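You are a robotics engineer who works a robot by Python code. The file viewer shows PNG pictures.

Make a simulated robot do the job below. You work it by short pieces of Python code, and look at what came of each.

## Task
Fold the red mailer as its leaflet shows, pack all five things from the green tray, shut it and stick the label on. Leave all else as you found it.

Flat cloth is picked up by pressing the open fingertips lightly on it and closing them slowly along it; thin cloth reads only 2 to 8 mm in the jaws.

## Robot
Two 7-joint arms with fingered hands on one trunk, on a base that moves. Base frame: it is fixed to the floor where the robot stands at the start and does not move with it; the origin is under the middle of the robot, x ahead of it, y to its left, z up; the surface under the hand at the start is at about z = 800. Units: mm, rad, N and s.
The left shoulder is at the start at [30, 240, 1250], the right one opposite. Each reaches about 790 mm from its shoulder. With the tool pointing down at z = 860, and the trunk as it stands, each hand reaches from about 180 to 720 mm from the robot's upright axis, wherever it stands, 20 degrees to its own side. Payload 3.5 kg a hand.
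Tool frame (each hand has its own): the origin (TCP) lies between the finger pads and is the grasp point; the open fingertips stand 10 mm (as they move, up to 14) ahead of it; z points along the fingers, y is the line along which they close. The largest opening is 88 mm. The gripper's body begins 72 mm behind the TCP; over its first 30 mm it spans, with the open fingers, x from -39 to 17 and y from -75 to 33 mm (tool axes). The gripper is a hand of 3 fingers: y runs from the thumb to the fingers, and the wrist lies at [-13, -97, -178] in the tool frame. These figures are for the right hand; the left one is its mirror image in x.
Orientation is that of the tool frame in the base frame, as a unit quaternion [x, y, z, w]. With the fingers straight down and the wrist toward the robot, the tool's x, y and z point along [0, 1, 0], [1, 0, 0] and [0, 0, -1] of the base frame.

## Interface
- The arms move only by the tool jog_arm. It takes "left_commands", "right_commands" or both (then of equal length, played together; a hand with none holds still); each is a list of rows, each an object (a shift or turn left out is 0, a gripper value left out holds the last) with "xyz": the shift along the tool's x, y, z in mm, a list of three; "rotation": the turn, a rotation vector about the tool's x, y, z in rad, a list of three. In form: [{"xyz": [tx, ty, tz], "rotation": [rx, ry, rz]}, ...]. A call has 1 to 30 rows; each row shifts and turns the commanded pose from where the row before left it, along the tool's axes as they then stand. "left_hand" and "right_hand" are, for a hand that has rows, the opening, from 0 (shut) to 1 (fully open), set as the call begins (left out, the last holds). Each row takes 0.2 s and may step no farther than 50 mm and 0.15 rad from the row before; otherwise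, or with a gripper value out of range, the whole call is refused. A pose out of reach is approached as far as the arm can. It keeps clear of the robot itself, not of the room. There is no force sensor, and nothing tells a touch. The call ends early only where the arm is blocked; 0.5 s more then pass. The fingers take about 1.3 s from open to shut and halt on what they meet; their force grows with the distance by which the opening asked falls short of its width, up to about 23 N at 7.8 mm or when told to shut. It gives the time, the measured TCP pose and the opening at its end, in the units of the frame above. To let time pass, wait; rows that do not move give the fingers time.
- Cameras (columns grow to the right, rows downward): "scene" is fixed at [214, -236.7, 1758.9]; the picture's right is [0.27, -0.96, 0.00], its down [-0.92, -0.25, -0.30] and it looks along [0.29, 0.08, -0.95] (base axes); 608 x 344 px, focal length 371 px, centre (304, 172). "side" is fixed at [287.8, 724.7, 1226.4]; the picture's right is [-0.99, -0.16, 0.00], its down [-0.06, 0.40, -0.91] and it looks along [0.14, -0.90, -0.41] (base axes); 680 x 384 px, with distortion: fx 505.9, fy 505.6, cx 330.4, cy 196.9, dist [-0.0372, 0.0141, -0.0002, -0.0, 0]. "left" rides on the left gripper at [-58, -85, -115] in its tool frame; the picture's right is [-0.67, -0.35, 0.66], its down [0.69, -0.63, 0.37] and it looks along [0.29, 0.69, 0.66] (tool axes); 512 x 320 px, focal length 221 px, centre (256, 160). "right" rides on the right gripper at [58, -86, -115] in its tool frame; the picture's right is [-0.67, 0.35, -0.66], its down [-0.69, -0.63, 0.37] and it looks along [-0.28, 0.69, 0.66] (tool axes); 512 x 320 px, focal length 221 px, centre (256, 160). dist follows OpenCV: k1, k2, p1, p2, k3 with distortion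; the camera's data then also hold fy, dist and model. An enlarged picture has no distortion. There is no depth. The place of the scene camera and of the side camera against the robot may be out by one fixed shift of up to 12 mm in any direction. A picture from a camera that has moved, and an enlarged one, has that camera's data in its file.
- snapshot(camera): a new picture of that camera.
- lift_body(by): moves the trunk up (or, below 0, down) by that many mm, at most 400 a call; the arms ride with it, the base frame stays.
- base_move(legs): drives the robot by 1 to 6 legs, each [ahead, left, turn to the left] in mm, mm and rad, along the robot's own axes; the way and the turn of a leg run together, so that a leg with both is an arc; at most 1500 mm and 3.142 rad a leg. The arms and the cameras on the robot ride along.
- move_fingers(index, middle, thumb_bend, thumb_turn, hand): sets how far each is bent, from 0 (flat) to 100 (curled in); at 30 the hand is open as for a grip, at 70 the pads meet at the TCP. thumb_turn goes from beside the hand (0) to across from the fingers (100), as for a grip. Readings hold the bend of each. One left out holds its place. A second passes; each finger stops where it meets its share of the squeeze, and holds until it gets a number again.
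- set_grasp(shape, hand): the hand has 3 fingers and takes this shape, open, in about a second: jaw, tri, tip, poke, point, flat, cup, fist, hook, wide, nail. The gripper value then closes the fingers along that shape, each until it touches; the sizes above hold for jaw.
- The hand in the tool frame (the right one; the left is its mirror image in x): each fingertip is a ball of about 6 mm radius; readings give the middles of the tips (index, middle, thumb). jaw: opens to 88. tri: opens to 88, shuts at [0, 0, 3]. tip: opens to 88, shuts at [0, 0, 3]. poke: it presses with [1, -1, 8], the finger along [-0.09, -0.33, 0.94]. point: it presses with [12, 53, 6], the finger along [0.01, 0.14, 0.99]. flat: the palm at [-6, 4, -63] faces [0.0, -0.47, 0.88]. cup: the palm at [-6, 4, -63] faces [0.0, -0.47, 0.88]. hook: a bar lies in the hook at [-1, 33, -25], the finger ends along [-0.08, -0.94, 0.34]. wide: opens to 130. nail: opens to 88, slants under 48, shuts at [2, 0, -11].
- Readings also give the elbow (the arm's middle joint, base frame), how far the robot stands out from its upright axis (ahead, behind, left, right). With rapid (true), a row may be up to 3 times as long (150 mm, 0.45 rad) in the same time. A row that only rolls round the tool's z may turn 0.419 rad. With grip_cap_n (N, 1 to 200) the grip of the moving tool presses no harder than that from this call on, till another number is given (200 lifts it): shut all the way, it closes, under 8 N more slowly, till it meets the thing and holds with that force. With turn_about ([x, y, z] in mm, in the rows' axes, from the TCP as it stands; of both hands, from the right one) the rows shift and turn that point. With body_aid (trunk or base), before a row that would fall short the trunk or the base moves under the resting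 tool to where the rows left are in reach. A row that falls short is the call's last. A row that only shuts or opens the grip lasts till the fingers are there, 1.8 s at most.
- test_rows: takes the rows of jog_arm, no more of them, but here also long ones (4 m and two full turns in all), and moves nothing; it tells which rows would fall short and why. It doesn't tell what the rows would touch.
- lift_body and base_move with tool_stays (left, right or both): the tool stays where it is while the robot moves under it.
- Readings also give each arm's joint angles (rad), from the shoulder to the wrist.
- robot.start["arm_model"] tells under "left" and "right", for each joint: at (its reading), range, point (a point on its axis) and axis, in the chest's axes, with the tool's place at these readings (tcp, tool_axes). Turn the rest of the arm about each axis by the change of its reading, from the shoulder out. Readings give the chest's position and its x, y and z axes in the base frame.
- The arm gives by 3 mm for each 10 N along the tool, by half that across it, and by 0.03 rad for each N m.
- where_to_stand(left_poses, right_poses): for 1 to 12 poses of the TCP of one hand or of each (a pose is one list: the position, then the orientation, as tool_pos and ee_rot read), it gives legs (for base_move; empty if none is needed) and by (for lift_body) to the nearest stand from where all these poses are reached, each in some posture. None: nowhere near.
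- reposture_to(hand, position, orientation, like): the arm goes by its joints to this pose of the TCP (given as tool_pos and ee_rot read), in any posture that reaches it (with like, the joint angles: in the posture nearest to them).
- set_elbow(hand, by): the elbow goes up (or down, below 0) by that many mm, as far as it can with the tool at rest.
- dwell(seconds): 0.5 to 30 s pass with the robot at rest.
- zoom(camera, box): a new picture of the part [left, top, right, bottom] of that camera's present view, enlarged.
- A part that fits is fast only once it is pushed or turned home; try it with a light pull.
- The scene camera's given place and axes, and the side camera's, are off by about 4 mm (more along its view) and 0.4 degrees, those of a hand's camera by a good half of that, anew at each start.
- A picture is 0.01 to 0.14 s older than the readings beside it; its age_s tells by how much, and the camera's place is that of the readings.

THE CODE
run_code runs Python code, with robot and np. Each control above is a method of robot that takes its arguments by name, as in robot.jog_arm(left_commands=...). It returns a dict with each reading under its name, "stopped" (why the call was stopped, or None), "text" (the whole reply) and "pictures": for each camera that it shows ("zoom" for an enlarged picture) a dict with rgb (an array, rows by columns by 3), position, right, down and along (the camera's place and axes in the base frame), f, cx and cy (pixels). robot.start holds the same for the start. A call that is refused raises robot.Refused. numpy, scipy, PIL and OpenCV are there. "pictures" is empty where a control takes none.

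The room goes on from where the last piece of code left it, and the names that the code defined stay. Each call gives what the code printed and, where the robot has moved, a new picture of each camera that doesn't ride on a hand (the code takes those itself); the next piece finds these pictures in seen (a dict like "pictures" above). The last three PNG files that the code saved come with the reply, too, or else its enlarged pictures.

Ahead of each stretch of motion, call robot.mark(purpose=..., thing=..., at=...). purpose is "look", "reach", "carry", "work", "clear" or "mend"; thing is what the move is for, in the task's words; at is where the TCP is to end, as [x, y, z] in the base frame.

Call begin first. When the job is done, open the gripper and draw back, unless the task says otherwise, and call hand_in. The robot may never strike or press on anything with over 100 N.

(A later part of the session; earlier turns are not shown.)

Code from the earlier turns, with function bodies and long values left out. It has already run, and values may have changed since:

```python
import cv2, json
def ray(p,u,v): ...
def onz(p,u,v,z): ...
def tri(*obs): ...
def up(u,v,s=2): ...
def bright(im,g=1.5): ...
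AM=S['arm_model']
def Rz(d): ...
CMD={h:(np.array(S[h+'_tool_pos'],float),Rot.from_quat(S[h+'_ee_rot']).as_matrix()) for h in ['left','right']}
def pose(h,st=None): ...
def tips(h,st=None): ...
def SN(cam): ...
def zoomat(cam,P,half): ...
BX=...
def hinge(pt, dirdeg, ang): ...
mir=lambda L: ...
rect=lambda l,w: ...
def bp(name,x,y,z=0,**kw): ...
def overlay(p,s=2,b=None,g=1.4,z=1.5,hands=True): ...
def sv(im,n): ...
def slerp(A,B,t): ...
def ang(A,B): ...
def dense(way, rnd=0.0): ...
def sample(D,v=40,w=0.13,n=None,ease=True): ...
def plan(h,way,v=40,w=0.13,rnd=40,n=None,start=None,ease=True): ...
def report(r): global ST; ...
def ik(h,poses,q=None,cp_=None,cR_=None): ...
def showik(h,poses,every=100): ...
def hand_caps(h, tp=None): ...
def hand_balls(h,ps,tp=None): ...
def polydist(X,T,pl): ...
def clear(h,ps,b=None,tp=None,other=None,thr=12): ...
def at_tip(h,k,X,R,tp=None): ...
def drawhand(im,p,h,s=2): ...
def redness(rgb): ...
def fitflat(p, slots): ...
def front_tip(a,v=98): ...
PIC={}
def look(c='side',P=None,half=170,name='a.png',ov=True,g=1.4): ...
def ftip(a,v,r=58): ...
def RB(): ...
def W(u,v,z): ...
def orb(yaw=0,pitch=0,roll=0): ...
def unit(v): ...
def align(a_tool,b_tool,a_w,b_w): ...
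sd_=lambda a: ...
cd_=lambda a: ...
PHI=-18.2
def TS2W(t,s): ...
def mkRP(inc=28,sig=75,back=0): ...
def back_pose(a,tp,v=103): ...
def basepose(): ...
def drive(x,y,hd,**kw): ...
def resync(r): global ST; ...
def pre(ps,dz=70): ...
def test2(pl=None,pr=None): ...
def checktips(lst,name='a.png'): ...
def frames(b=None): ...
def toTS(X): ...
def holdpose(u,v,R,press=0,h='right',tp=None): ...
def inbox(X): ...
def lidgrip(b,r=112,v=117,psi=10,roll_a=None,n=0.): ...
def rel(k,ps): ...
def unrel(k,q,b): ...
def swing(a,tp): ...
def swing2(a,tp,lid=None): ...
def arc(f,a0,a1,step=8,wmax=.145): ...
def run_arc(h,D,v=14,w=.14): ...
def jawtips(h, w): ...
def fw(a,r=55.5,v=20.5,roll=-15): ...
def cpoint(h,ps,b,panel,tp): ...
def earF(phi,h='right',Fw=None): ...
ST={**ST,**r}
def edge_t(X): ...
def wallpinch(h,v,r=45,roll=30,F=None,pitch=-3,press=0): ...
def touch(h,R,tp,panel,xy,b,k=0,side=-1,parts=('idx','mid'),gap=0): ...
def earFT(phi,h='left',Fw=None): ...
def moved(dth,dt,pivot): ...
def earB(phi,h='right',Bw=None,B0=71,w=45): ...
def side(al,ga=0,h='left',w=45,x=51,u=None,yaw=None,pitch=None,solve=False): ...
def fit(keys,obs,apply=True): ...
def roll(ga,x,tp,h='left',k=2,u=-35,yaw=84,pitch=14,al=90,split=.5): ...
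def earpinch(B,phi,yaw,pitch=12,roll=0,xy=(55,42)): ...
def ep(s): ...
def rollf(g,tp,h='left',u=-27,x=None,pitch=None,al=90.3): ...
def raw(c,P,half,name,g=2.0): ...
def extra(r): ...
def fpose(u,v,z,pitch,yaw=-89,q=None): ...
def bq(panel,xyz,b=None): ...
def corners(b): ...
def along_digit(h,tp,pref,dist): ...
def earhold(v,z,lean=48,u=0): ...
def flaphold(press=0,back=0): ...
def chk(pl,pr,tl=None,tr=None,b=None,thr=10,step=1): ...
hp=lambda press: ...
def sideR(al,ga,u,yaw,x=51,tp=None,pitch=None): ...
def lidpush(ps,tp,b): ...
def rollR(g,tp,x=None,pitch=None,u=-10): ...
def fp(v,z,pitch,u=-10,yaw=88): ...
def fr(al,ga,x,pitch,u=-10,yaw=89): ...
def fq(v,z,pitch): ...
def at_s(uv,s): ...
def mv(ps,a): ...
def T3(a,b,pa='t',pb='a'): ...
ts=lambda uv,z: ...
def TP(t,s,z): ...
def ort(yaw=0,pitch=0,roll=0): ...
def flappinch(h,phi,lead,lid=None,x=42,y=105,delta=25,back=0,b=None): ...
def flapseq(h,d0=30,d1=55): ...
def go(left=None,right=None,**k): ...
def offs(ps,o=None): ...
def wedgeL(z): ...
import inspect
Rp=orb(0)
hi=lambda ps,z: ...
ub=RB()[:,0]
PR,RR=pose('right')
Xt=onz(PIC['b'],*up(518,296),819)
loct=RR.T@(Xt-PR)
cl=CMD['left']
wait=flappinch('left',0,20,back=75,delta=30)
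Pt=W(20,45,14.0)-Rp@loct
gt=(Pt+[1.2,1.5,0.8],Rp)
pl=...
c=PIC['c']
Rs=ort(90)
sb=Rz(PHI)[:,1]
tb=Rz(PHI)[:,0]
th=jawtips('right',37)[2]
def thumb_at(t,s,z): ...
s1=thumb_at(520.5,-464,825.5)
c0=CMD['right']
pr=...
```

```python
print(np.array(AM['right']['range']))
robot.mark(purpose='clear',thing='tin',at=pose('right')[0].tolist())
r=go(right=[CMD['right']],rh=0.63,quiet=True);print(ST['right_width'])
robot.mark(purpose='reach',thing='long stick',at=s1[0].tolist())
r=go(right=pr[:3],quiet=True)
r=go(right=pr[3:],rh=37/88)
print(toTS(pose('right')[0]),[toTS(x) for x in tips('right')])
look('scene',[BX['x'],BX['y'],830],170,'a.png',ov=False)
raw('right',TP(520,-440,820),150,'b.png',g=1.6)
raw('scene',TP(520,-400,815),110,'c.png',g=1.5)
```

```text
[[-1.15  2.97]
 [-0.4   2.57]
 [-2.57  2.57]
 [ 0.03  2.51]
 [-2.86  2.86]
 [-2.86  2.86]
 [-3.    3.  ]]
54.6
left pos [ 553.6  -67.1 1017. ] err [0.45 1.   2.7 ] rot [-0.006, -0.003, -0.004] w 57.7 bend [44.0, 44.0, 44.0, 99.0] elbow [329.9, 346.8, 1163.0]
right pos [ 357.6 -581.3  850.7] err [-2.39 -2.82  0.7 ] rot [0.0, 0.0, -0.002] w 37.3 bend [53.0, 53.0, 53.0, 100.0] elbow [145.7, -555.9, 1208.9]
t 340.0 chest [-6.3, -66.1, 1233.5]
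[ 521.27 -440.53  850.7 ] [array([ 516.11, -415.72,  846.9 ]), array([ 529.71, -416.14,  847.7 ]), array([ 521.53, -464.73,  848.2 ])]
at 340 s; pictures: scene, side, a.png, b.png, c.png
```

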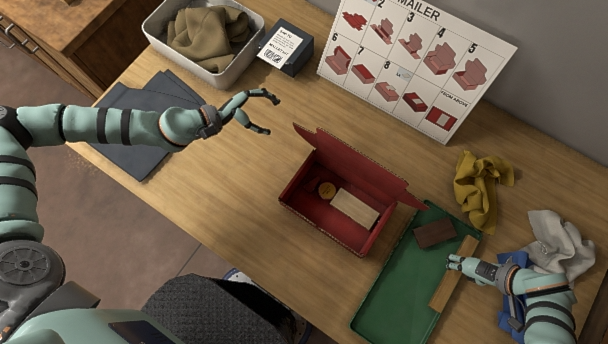

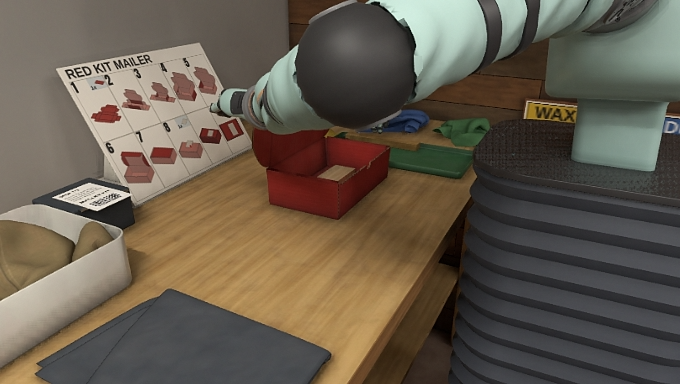

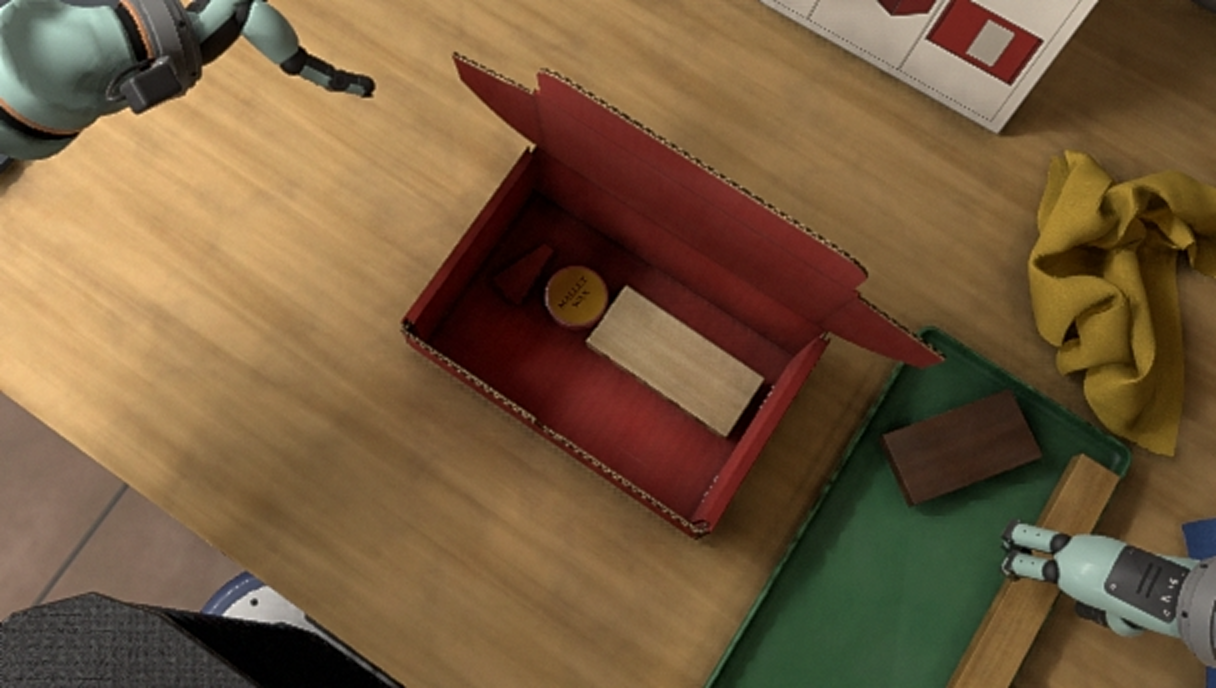

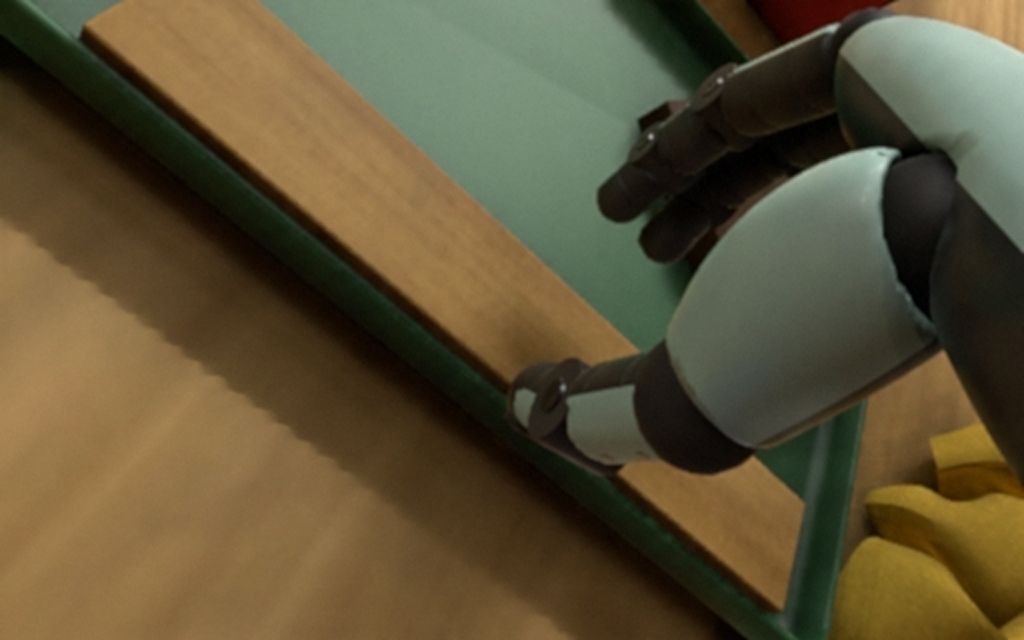

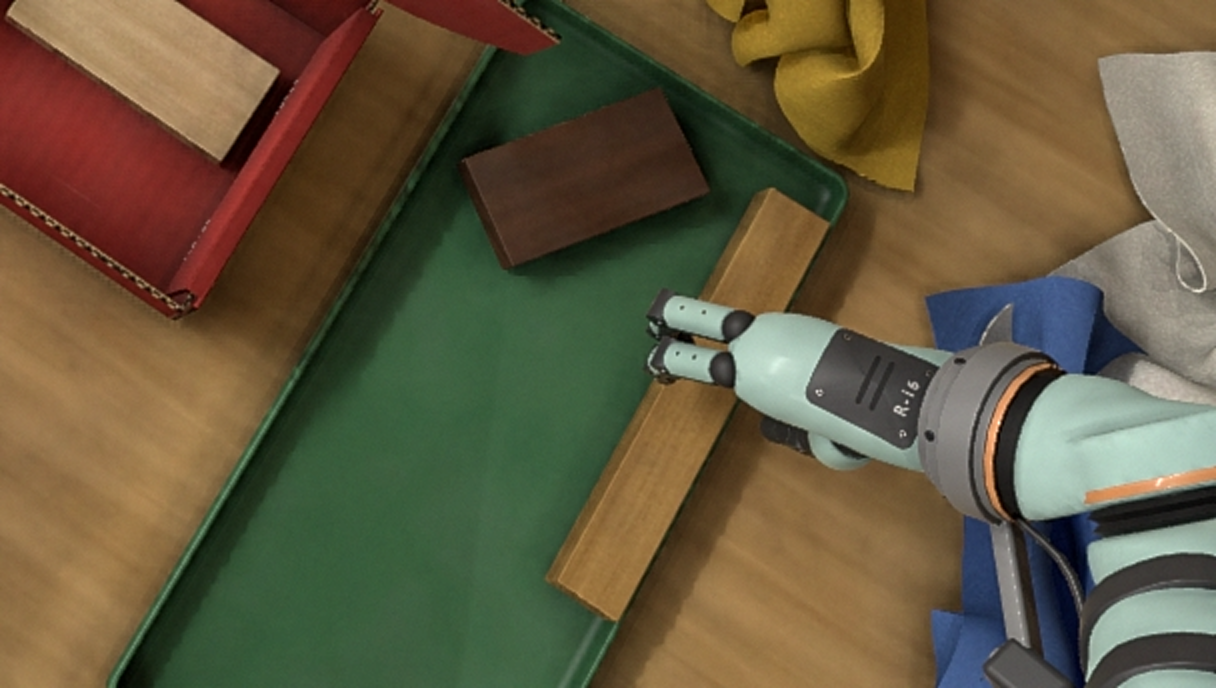

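```python
b=PIC['b'];c=PIC['c']
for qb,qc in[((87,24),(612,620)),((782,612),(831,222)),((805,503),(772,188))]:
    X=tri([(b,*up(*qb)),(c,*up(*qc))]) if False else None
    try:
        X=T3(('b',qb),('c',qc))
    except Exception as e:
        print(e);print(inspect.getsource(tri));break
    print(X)
raw('right',TP(470,-455,818),45,'d.png',g=2.2)
```

```text
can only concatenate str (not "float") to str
at 340 s; pictures: d.png
```

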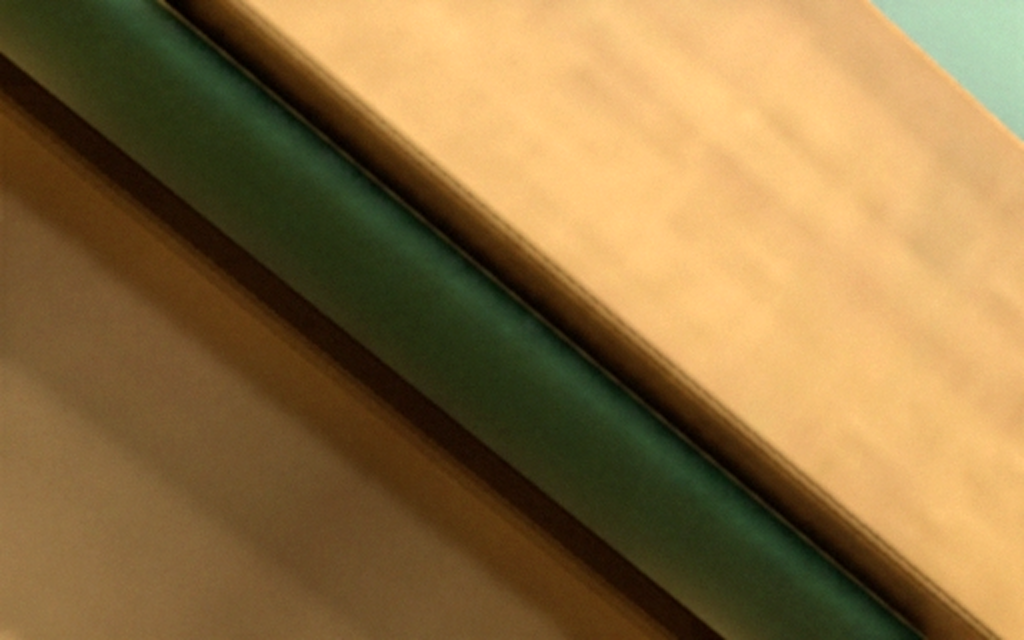

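```python
for qb,qc in[((87,24),(612,620)),((782,612),(831,222)),((805,503),(772,188))]:
    X,e=T3(qb,qc,'b','c');print(toTS(X),e)
d=PIC['d'];print(toTS(d['position']))
for nm,q in[('stick top edge',(650,360)),('rim top',(620,385)),('rim bottom',(430,405))]:
    o,dd=ray(d,*up(*q));o2=toTS(o);d2=toTS(o+dd)-o2
    print(nm,[ (s,round(float(o2[2]+d2[2]*(s-o2[1])/d2[1]),1)) for s in(-453,-455,-457,-459,-461)])
```

```text
[ 418.56 -451.59  820.91] [1.3, 1.3]
[ 621.97 -454.97  822.8 ] [1.5, 1.5]
[ 621.2  -426.16  823.31] [1.1, 1.1]
[ 464.24 -525.37  966.99]
stick top edge [(-453, 821.8), (-455, 825.8), (-457, 829.8), (-459, 833.9), (-461, 837.9)]
rim top [(-453, 816.9), (-455, 821.0), (-457, 825.2), (-459, 829.3), (-461, 833.5)]
rim bottom [(-453, 797.8), (-455, 802.4), (-457, 807.1), (-459, 811.8), (-461, 816.5)]
at 340 s; pictures: none, as the robot has not moved
```

```python
c0=CMD['right'];P0=c0[0].copy();P0[2]=826.9
pr=plan('right',[(P0,c0[1])],v=14,ease=False)+plan('right',[(P0+24.3*sb,c0[1])],v=7,start=(P0,c0[1]),ease=False)
robot.mark(purpose='reach',thing='long stick (draw it off the rim)',at=(P0+24.3*sb).tolist())
r=go(right=pr)
print(toTS(pose('right')[0]),[toTS(x) for x in tips('right')])
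raw('right',TP(520,-430,820),150,'b.png',g=1.6)
raw('scene',TP(520,-400,815),110,'c.png',g=1.5)
```

```text
left pos [ 553.8  -66.9 1016.8] err [0.65 1.2  2.5 ] rot [-0.006, -0.003, -0.004] w 57.7 bend [44.0, 44.0, 44.0, 99.0] elbow [329.9, 346.8, 1163.0]
right pos [ 367.  -556.5  826.8] err [-0.58 -1.1  -0.1 ] rot [0.0, 0.0, -0.004] w 37.3 bend [53.0, 53.0, 53.0, 100.0] elbow [155.7, -545.1, 1193.8]
t 341.5 chest [-6.1, -65.9, 1233.5]
[ 522.45 -414.03  826.8 ] [array([ 517.35, -389.21,  823.  ]), array([ 530.95, -389.66,  823.8 ]), array([ 522.66, -438.23,  824.3 ])]
at 342 s; pictures: scene, side, b.png, c.png
```

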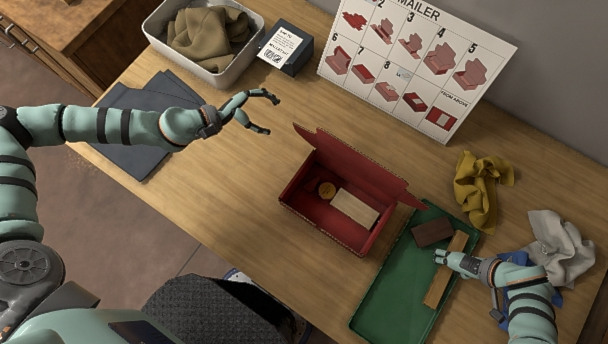

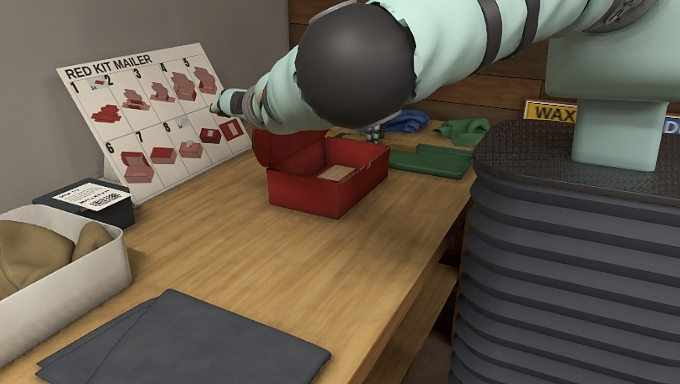

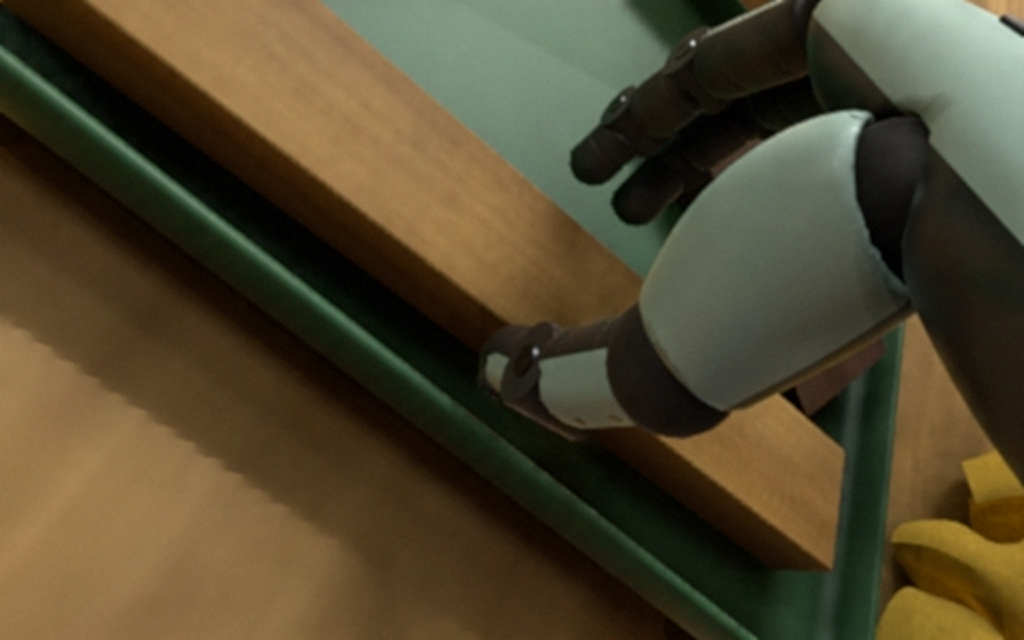

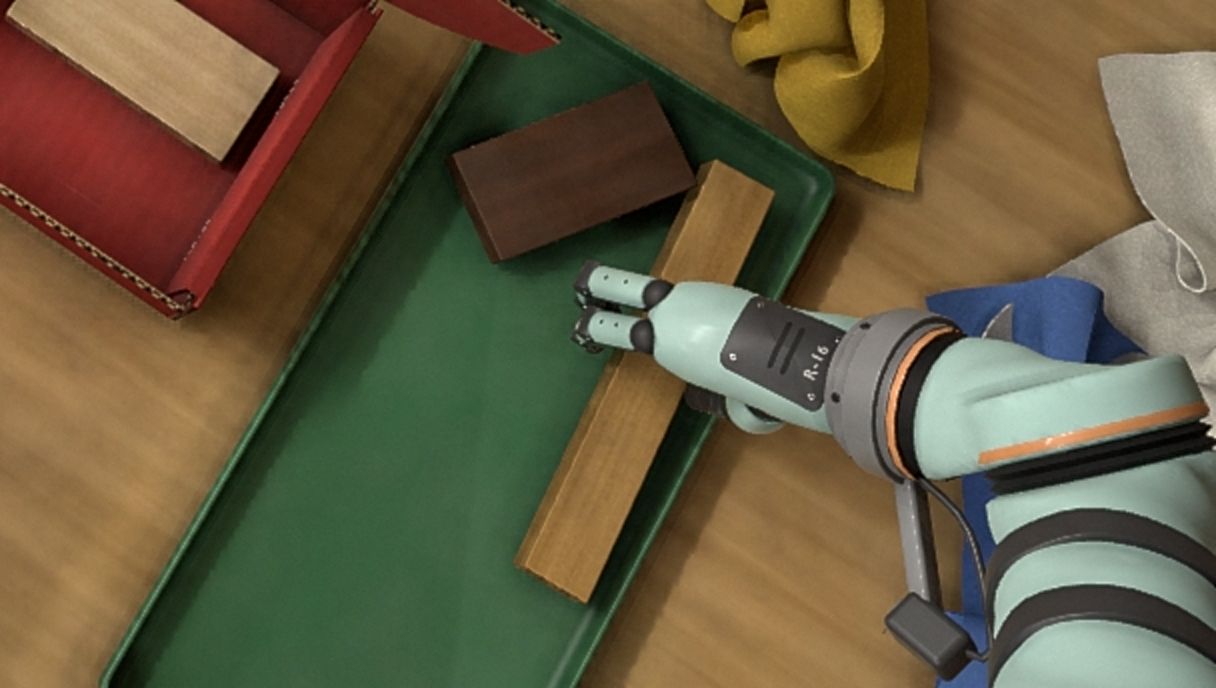

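```python
b=PIC['b'];c=PIC['c']
for nm,p,q,z in[('edge',b,(100,27),821.8),('edge',b,(470,296),821.8),('edge',b,(832,570),821.8),('ledge',b,(843,450),821.8),('ledge',b,(325,0),821.8),('rim in',b,(440,392),817),('rim in',b,(200,200),817),
 ('sc',c,(587,602),821.8),('sc',c,(525,566),821.8),('sc',c,(775,194),821.8),('sc',c,(717,160),821.8),('rim out',c,(690,455),817)]:
    print(nm,toTS(onz(p,*up(*q),z)))
for q in [(455,152),(647,81),(696,184),(500,259)]: print('block',toTS(onz(c,*up(*q),820)))
```

```text
edge [ 434.61 -438.67  821.8 ]
edge [ 508.53 -433.02  821.8 ]
edge [ 621.12 -426.64  821.8 ]
ledge [ 619.01 -397.91  821.8 ]
ledge [ 452.63 -405.64  821.8 ]
rim in [ 514.79 -448.39  817.  ]
rim in [ 462.83 -447.93  817.  ]
sc [ 417.77 -439.66  821.8 ]
sc [ 415.93 -410.53  821.8 ]
sc [ 620.98 -429.65  821.8 ]
sc [ 620.3  -400.67  821.8 ]
rim out [ 497.98 -450.58  817.  ]
block [ 557.49 -299.25  820.  ]
block [ 636.01 -357.57  820.  ]
block [ 605.72 -398.08  820.  ]
block [ 526.1  -339.56  820.  ]
at 342 s; pictures: none, as the robot has not moved
```

```python
c0=CMD['right'];Rs2=ort(93.5)
Pth=c0[0]+c0[1]@np.array([0,-24.2,0]);P1=Pth-1.6*sb-2.5*tb-Rs2@np.array([0,-24.2,0])
pr=[(P1+[0,0,-1.5],Rs2),(P1+[0,0,-6],Rs2),(P1+[0,0,-9.8],Rs2)]
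robot.mark(purpose='reach',thing='long stick',at=pr[-1][0].tolist())
r=go(right=pr,quiet=True);print([toTS(x) for x in tips('right')])
r=go(right=[CMD['right']],rh=0,grip_cap_n=14)
print(toTS(pose('right')[0]),[toTS(x) for x in tips('right')])
raw('right',TP(520,-420,820),190,'b.png',g=1.6)
raw('scene',TP(520,-400,815),110,'c.png',g=1.5)
```

```text
[array([ 510.79, -391.02,  812.36]), array([ 524.39, -390.67,  813.1 ]), array([ 518.97, -439.64,  813.56])]
left pos [ 553.7  -67.  1017. ] err [0.55 1.1  2.7 ] rot [-0.006, -0.003, -0.004] w 57.7 bend [44.0, 44.0, 44.0, 99.0] elbow [329.9, 346.8, 1163.0]
right pos [ 363.2 -557.7  817.1] err [-0.08 -1.98  0.  ] rot [0.001, 0.004, -0.008] w 25.7 bend [59.0, 59.0, 58.0, 100.0] elbow [156.6, -539.2, 1182.6]
t 343.7 chest [-6.2, -66.0, 1233.5]
[ 519.22 -416.36  817.1 ] [array([ 514.02, -397.81,  814.01]), array([ 527.22, -397.51,  814.05]), array([ 521.14, -435.89,  815.01])]
at 344 s; pictures: scene, side, b.png, c.png
```

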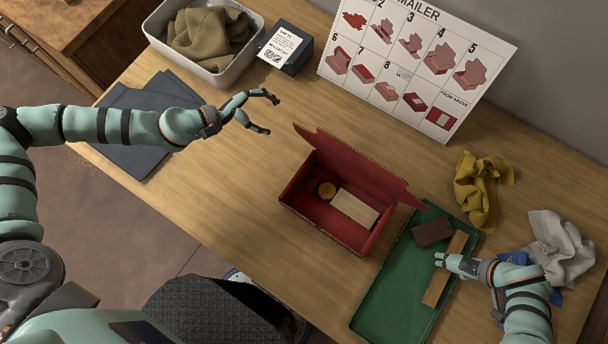

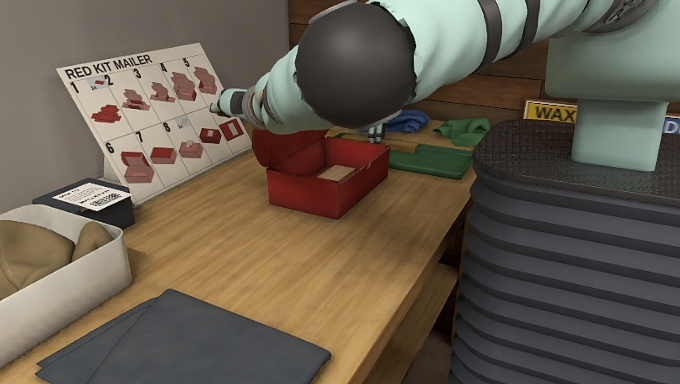

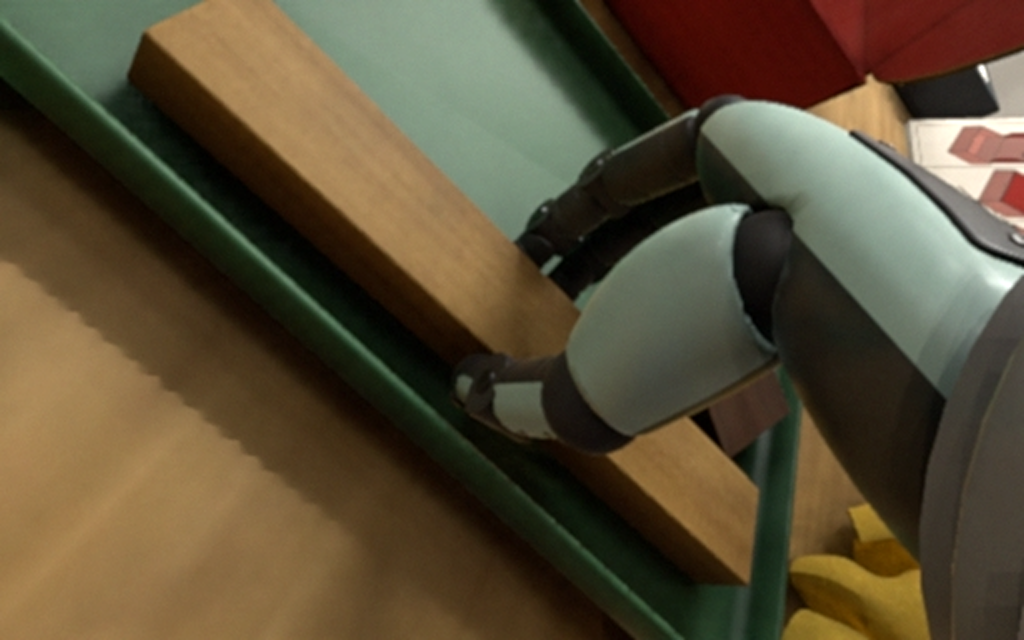

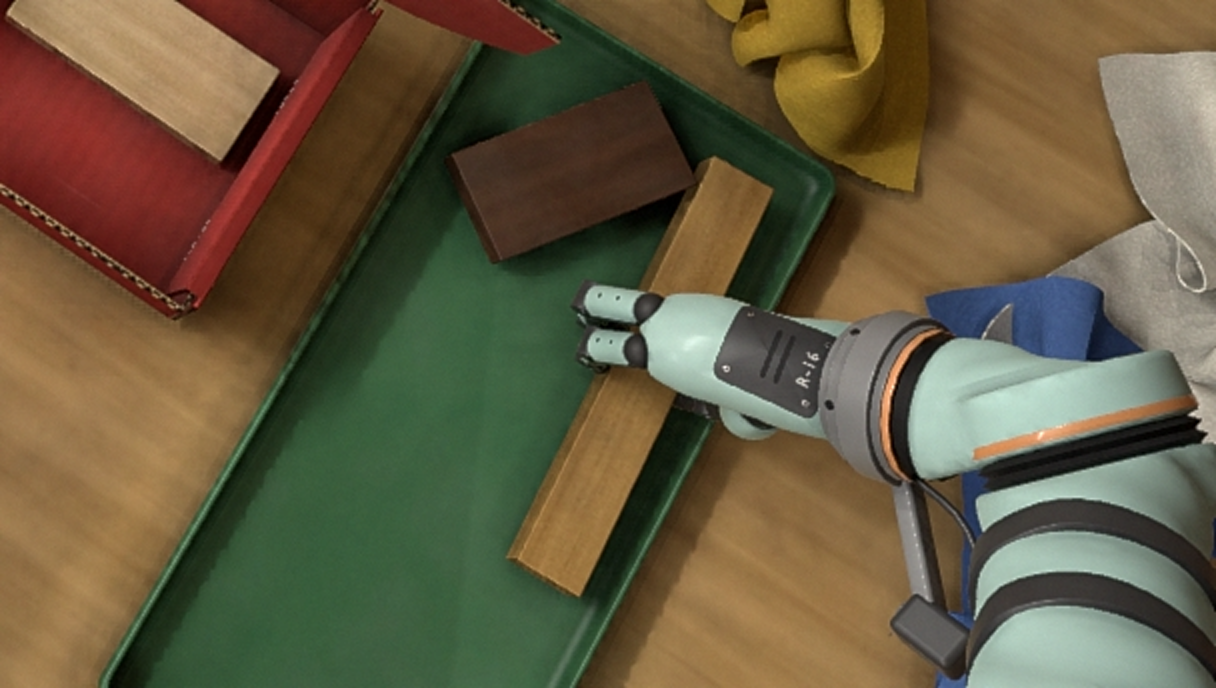

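```python
c=PIC['c'];PR,RR=pose('right')
K=np.array([onz(c,*up(*q),821.8) for q in[(580,597),(517,560),(715,156),(773,190)]]);Kl=(K-PR)@RR;print(Kl)
ax=(Kl[0]+Kl[1]-Kl[2]-Kl[3]);a_=np.degrees(np.arctan2(ax[1],ax[0]));locs=Kl.mean(0);print(a_,locs)
b=PIC['b'];print([(onz(b,*up(*q),821.8)-PR)@RR for q in[(148,33),(749,584),(759,488)]])
locs=np.array([locs[0],-0.5,0])
Rk=orb(0.0);Pk=W(-33,0,17.1)-Rk@locs;gk=(Pk+[0.6,1.6,0.5],Rk)
c0=CMD['right']
pr=plan('right',[(c0[0]-1.5*sb+[0,0,20],c0[1]),hi((c0[0]-1.5*sb,c0[1]),905),(W(-25,-150,114),orb(25)),hi(gk,912),hi(gk,899)],v=38,w=.12,rnd=25)
print(len(pr));chk(None,pr,None,None,thr=14);print(test2(None,pr))
for P,R in pr: print(inbox(P),inbox(P+R@[103,0,14]),inbox(P+R@[-103,0,14]))
```

```text
[[ 102.24  -14.47   -4.29]
 [ 102.39   15.29   -4.3 ]
 [-102.98   11.86   -5.11]
 [-102.12  -17.15   -5.1 ]]
0.8542437740618799 [-0.12 -1.12 -4.7 ]
[array([100.32, -11.81,  -4.3 ]), array([-102.85,  -14.69,   -5.1 ]), array([-102.99,   14.26,   -5.12])]
18
every row is in reach
[  23.46 -306.69   38.75] [ -79.19 -315.1    24.75] [ 126.12 -298.28   24.75]
[  23.47 -306.93   74.91] [ -79.19 -315.34   60.91] [ 126.12 -298.51   60.91]
[  20.55 -297.48  102.03] [ -82.45 -298.35   88.03] [ 123.54 -296.6    88.03]
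[  16.   -282.74  106.39] [ -86.43 -271.88   92.39] [ 118.42 -293.61   92.39]
[  11.45 -268.01  107.23] [ -89.07 -245.55   93.23] [ 111.97 -290.47   93.23]
[   6.9  -253.28  108.08] [ -90.41 -219.51   94.08] [ 104.2  -287.05   94.08]
[   2.35 -238.54  108.92] [ -90.48 -193.91   94.92] [  95.17 -283.18   94.92]
[  -2.2  -223.81  109.77] [ -89.34 -168.89   95.77] [  84.93 -278.73   95.77]
[  -6.75 -209.08  110.61] [ -87.06 -144.58   96.61] [  73.56 -273.57   96.61]
[ -11.3  -194.34  111.46] [ -83.74 -121.12   97.46] [  61.13 -267.57   97.46]
[ -15.85 -179.61  112.3 ] [-79.48 -98.61  98.3 ] [  47.77 -260.61   98.3 ]
[ -20.34 -164.25  113.11] [-74.32 -76.52  99.11] [  33.64 -251.97   99.11]
[ -24.34 -144.25  113.67] [-67.98 -50.95  99.67] [  19.29 -237.55   99.67]
[ -26.87 -112.06  113.5 ] [-59.98 -14.52  99.5 ] [   6.25 -209.59   99.5 ]
[-28.64 -75.94 113.02] [-51.47  24.49  99.02] [  -5.81 -176.38   99.02]
[-30.42 -39.83 112.55] [-42.72  62.43  98.55] [ -18.11 -142.1    98.55]
[-32.18  -3.88 110.28] [-33.87  99.1   96.28] [ -30.49 -106.87   96.28]
[-32.47   1.83  99.  ] [-32.47 104.83  85.  ] [ -32.47 -101.17   85.  ]
at 344 s; pictures: scene, side
```

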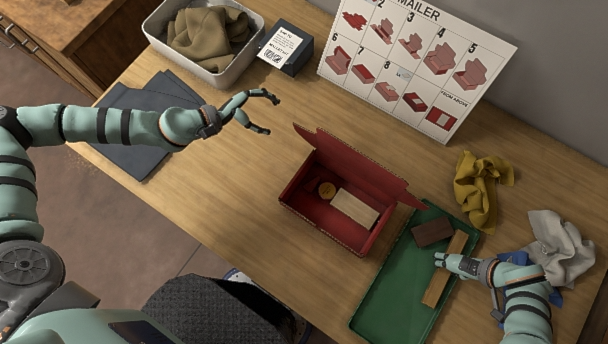

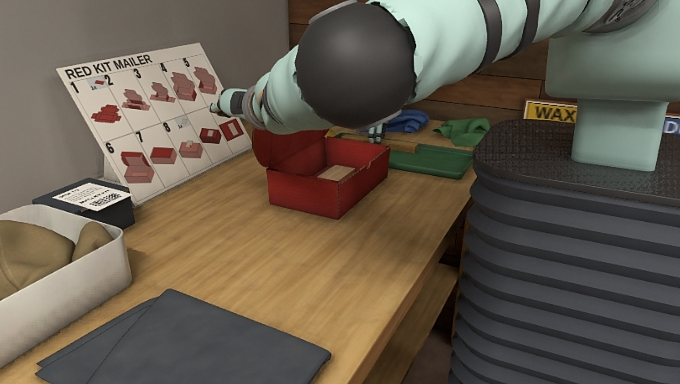

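```python
robot.mark(purpose='carry',thing='long stick',at=Pk.tolist())
r=go(right=pr)
print(inbox(pose('right')[0]))
look('scene',[BX['x'],BX['y'],850],170,'a.png',ov=False)
p=SN('right');PIC['b']=p;sv(cv2.resize(bright(p['rgb'],1.5),None,fx=2,fy=2,interpolation=cv2.INTER_CUBIC),'b.png')
raw('side',W(-33,30,80),130,'c.png',g=1.5)
```

```text
left pos [ 553.6  -66.9 1017. ] err [0.45 1.2  2.7 ] rot [-0.006, -0.003, -0.004] w 57.7 bend [44.0, 44.0, 44.0, 99.0] elbow [327.1, 346.4, 1165.4]
right pos [ 413.5 -249.   899.6] err [ 0.97 -1.67  0.6 ] rot [0.003, 0.007, 0.0] w 25.2 bend [59.0, 59.0, 58.0, 100.0] elbow [252.9, -422.4, 1283.7]
t 348.4 chest [-7.2, -64.3, 1237.3]
[-31.     0.57  99.6 ]
at 348 s; pictures: scene, side, a.png, b.png, c.png
```

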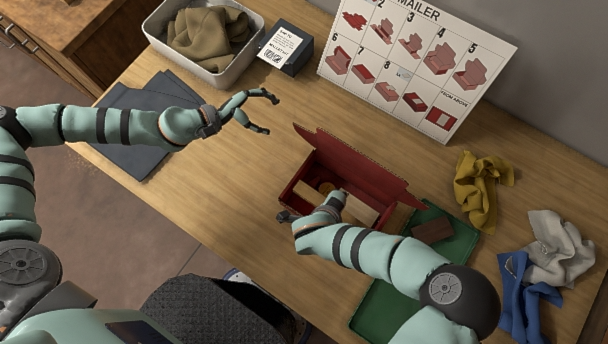

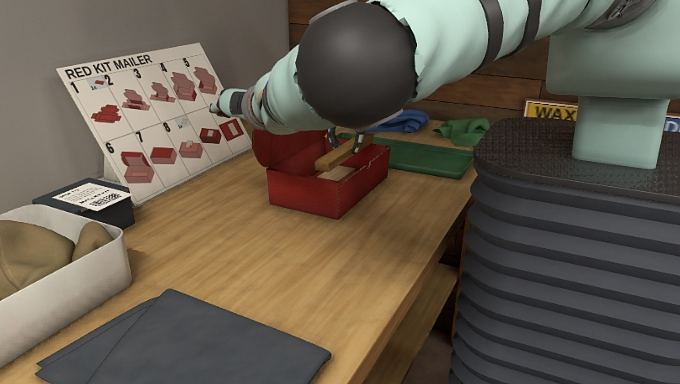

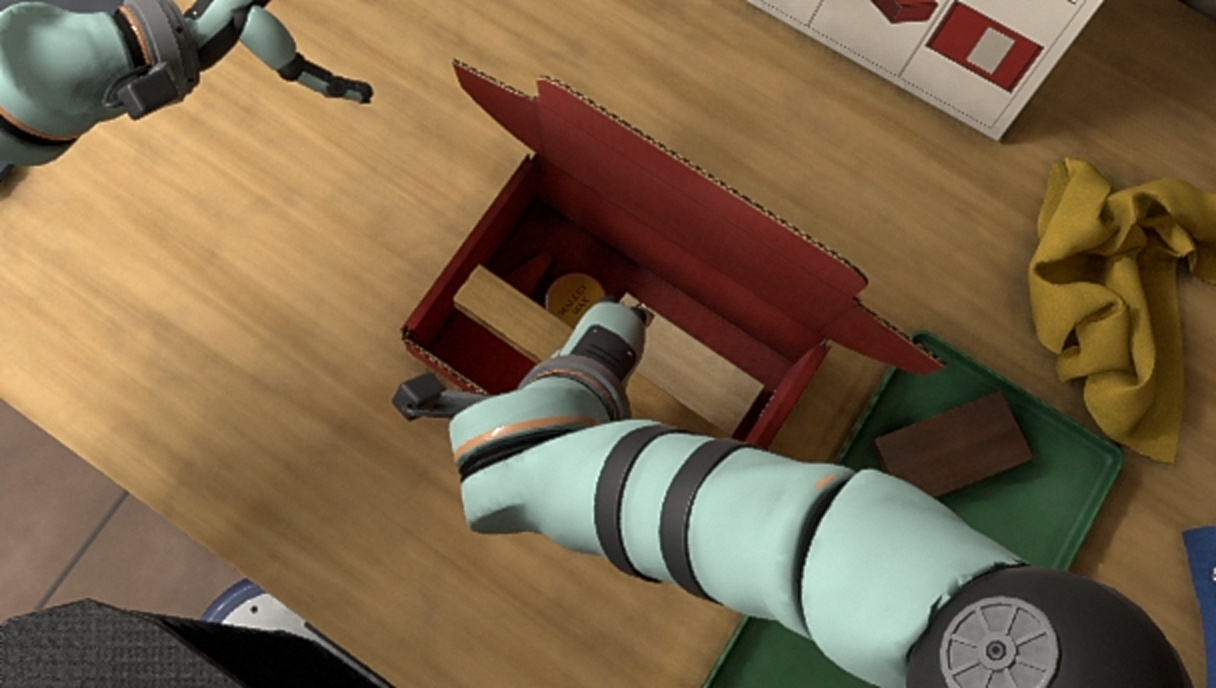

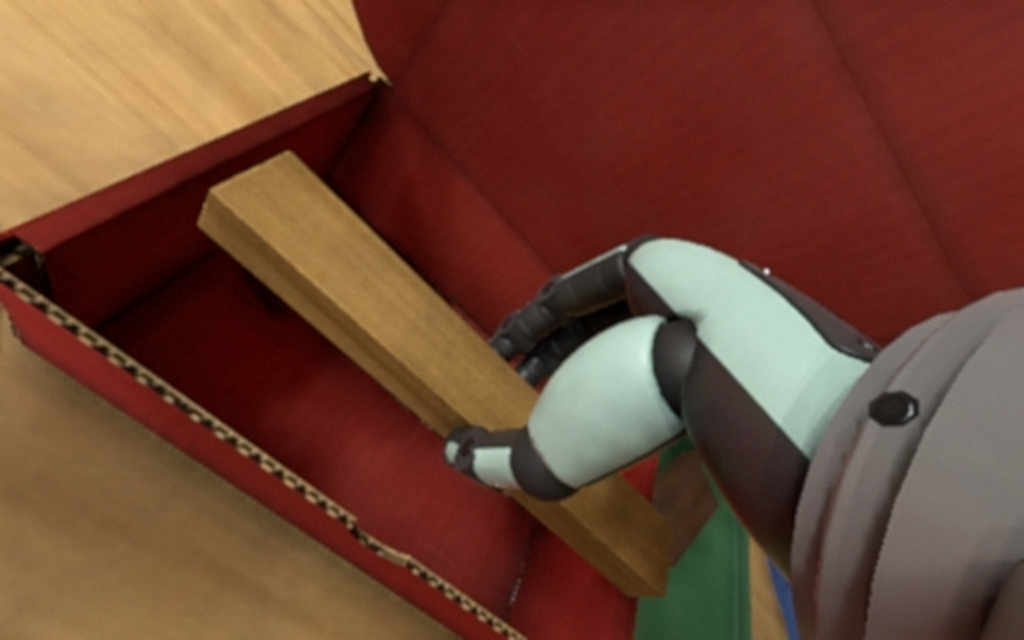

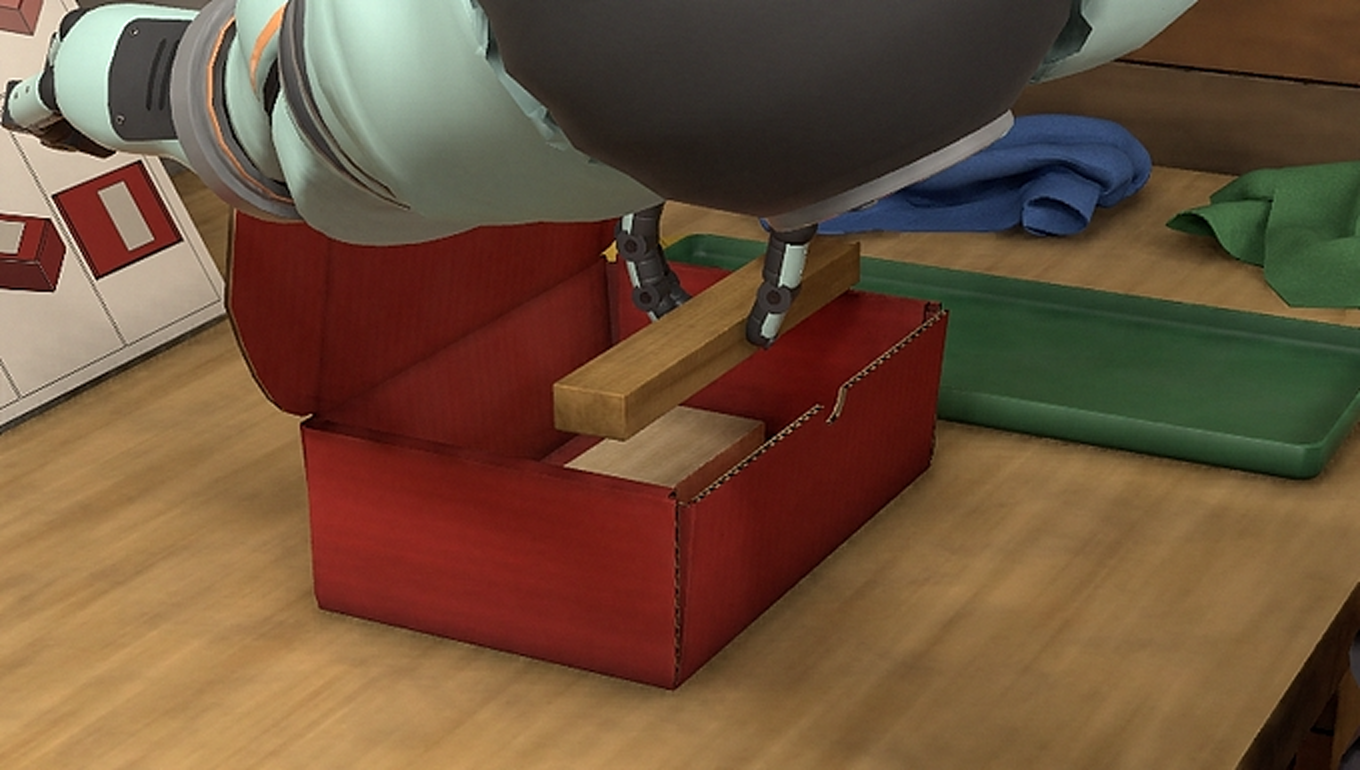

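```python
c0=CMD['right'];e=pose('right')[0]-c0[0]
Pk=W(-34,0,17.2);gk=(Pk-e+[0,0,0.8],Rk)
pr=plan('right',[(gk[0]+[0,0,14],Rk)],v=28,ease=False)+plan('right',[gk],v=7,start=(gk[0]+[0,0,14],Rk),ease=False)
r=go(right=pr)
print(inbox(pose('right')[0]),[inbox(x) for x in tips('right')])
p=SN('right');PIC['b']=p;sv(cv2.resize(bright(p['rgb'],1.8),None,fx=2,fy=2,interpolation=cv2.INTER_CUBIC),'b.png')
raw('scene',TP(580,-350,815),70,'c.png',g=1.8)
raw('side',TP(580,-350,815),70,'a.png',g=1.8)
```

```text
left pos [ 553.6  -66.8 1017.1] err [0.45 1.3  2.8 ] rot [-0.006, -0.003, -0.004] w 57.7 bend [44.0, 44.0, 44.0, 99.0] elbow [333.0, 345.2, 1163.1]
right pos [ 406.3 -247.4  818. ] err [-3.21 -0.52  0.6 ] rot [-0.0, 0.007, 0.0] w 25.2 bend [59.0, 59.0, 58.0, 100.0] elbow [253.5, -420.6, 1204.5]
t 350.0 chest [-6.8, -65.1, 1234.7]
[-38.32  -0.31  18.  ] [array([-20.04,   5.99,  14.76]), array([-19.94,  -9.31,  14.9 ]), array([-57.93,  -1.21,  16.03])]
at 350 s; pictures: scene, side, b.png, c.png, a.png
```

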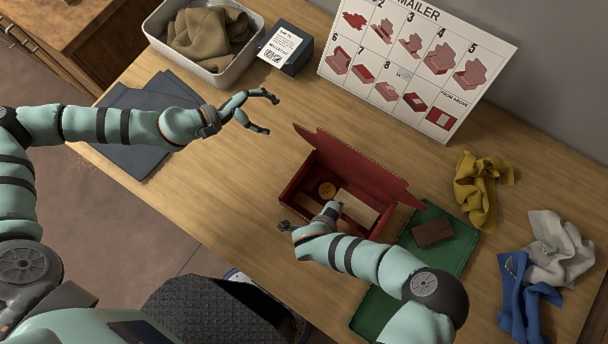

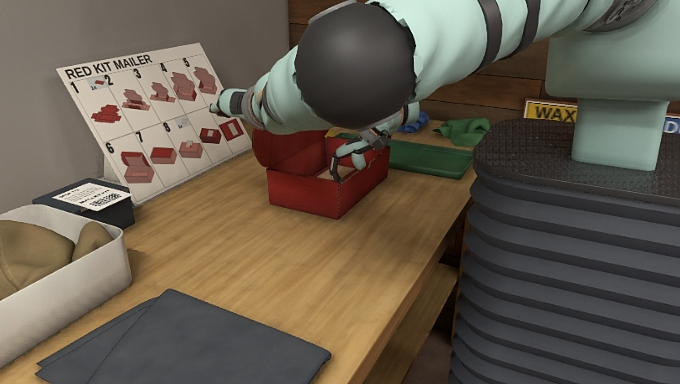

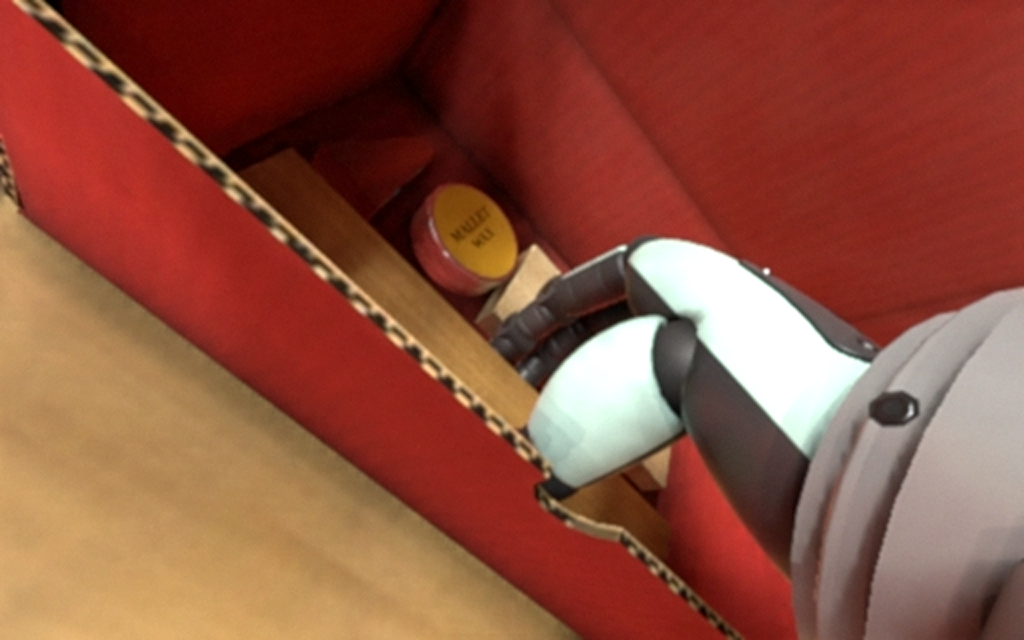

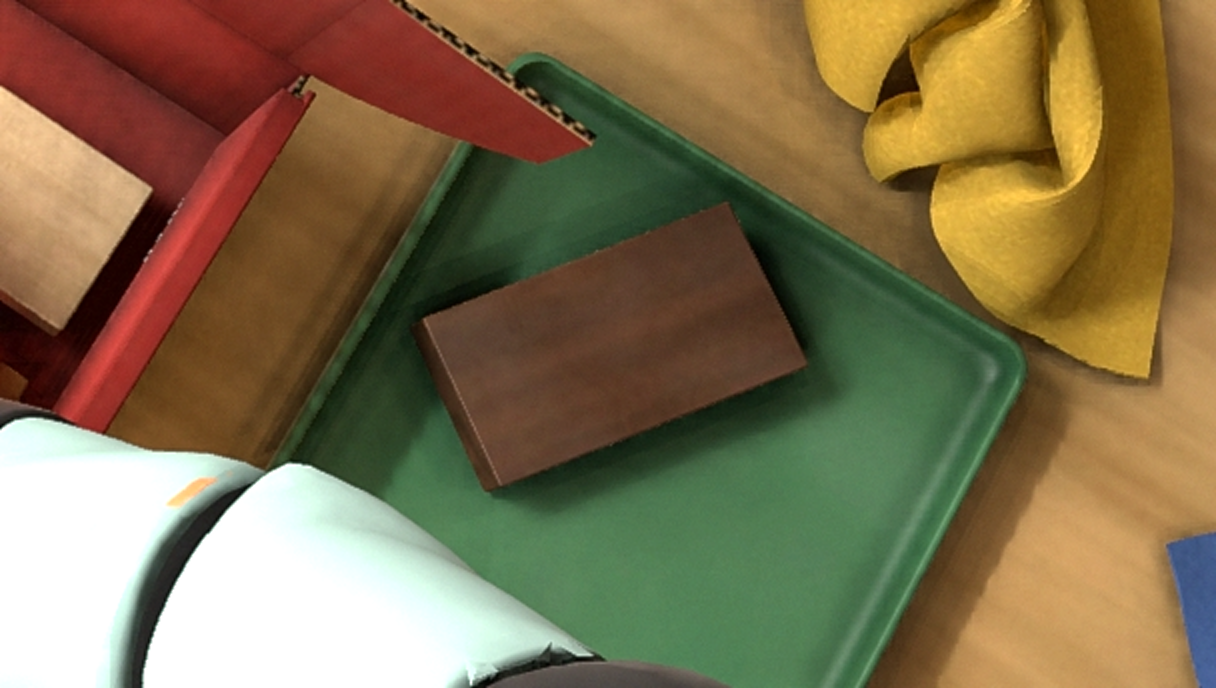

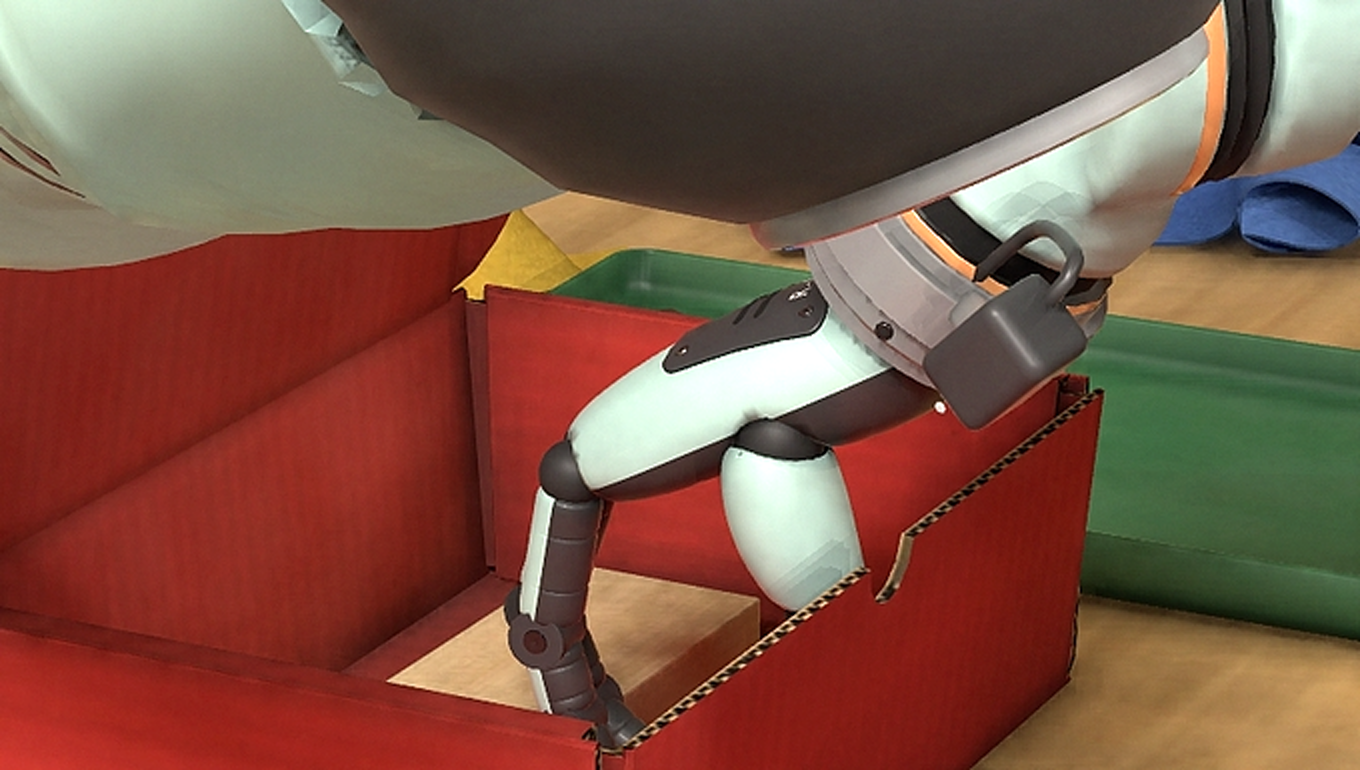

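```python
c=PIC['c']
for qt,qb in[((424,319),(413,328)),((500,485),(487,491))]:
    B=onz(c,*up(*qb),803);o,d=ray(c,*up(*qt));k=np.dot(B[:2]-o[:2],d[:2])/np.dot(d[:2],d[:2]);print('top z',(o+k*d)[2])
K=np.array([toTS(onz(c,*up(*q),823)) for q in[(424,319),(728,203),(807,365),(500,485)]]);print(K,K.mean(0),np.linalg.norm(K[1]-K[0]),np.linalg.norm(K[2]-K[1]))
ax=K[1]+K[2]-K[0]-K[3];yawb=np.degrees(np.arctan2(ax[1],ax[0]))+90;print(yawb)
Rb=ort(yawb);Cb=TP(*K.mean(0)[:2],0)
Gb=(np.r_[Cb[:2],817.]-Rb@np.array([-1.5,0,0]),Rb)
c0=CMD['right'];c1=(c0[0]+3.5*ub+[0,0,-.8],c0[1])
pr=plan('right',[(c1[0]+[0,0,25],c0[1]),hi(c1,908),(W(-5,-175,112),ort(28)),hi(offs(Gb),890),hi(offs(Gb),850)],v=42,w=.14,rnd=30,start=c1)
print(len(pr));chk(None,pr,None,jawtips('right',66),thr=18);print(clear('right',Gb,None,jawtips('right',66),thr=25));print(test2(None,pr+[Gb]))
print([toTS(Gb[0]+Rb@x) for x in jawtips('right',66)])
```

```text
top z 816.3155623000733
top z 816.3281461664393
[[ 555.09 -298.28  823.  ]
 [ 634.88 -356.35  823.  ]
 [ 604.96 -397.25  823.  ]
 [ 525.21 -339.43  823.  ]] [ 580.04 -347.83  823.  ] 98.68475247843021 50.6736783341581
54.0064730067628
12
0 L  | R F:th2 -2.6
1 L  | R F:th3 2.5
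6 L  | R flR:mid1 16.8
7 L  | R flR:mid1 -1.4
8 L  | R flR:idx1 -2.4
9 L  | R flR:idx1 12.3
table:mid3 6.8
every row is in reach
[array([ 597.31, -312.99,  813.5 ]), array([ 609.03, -320.68,  813.  ]), array([ 555.7 , -378.78,  814.  ])]
at 350 s; pictures: scene, side
```

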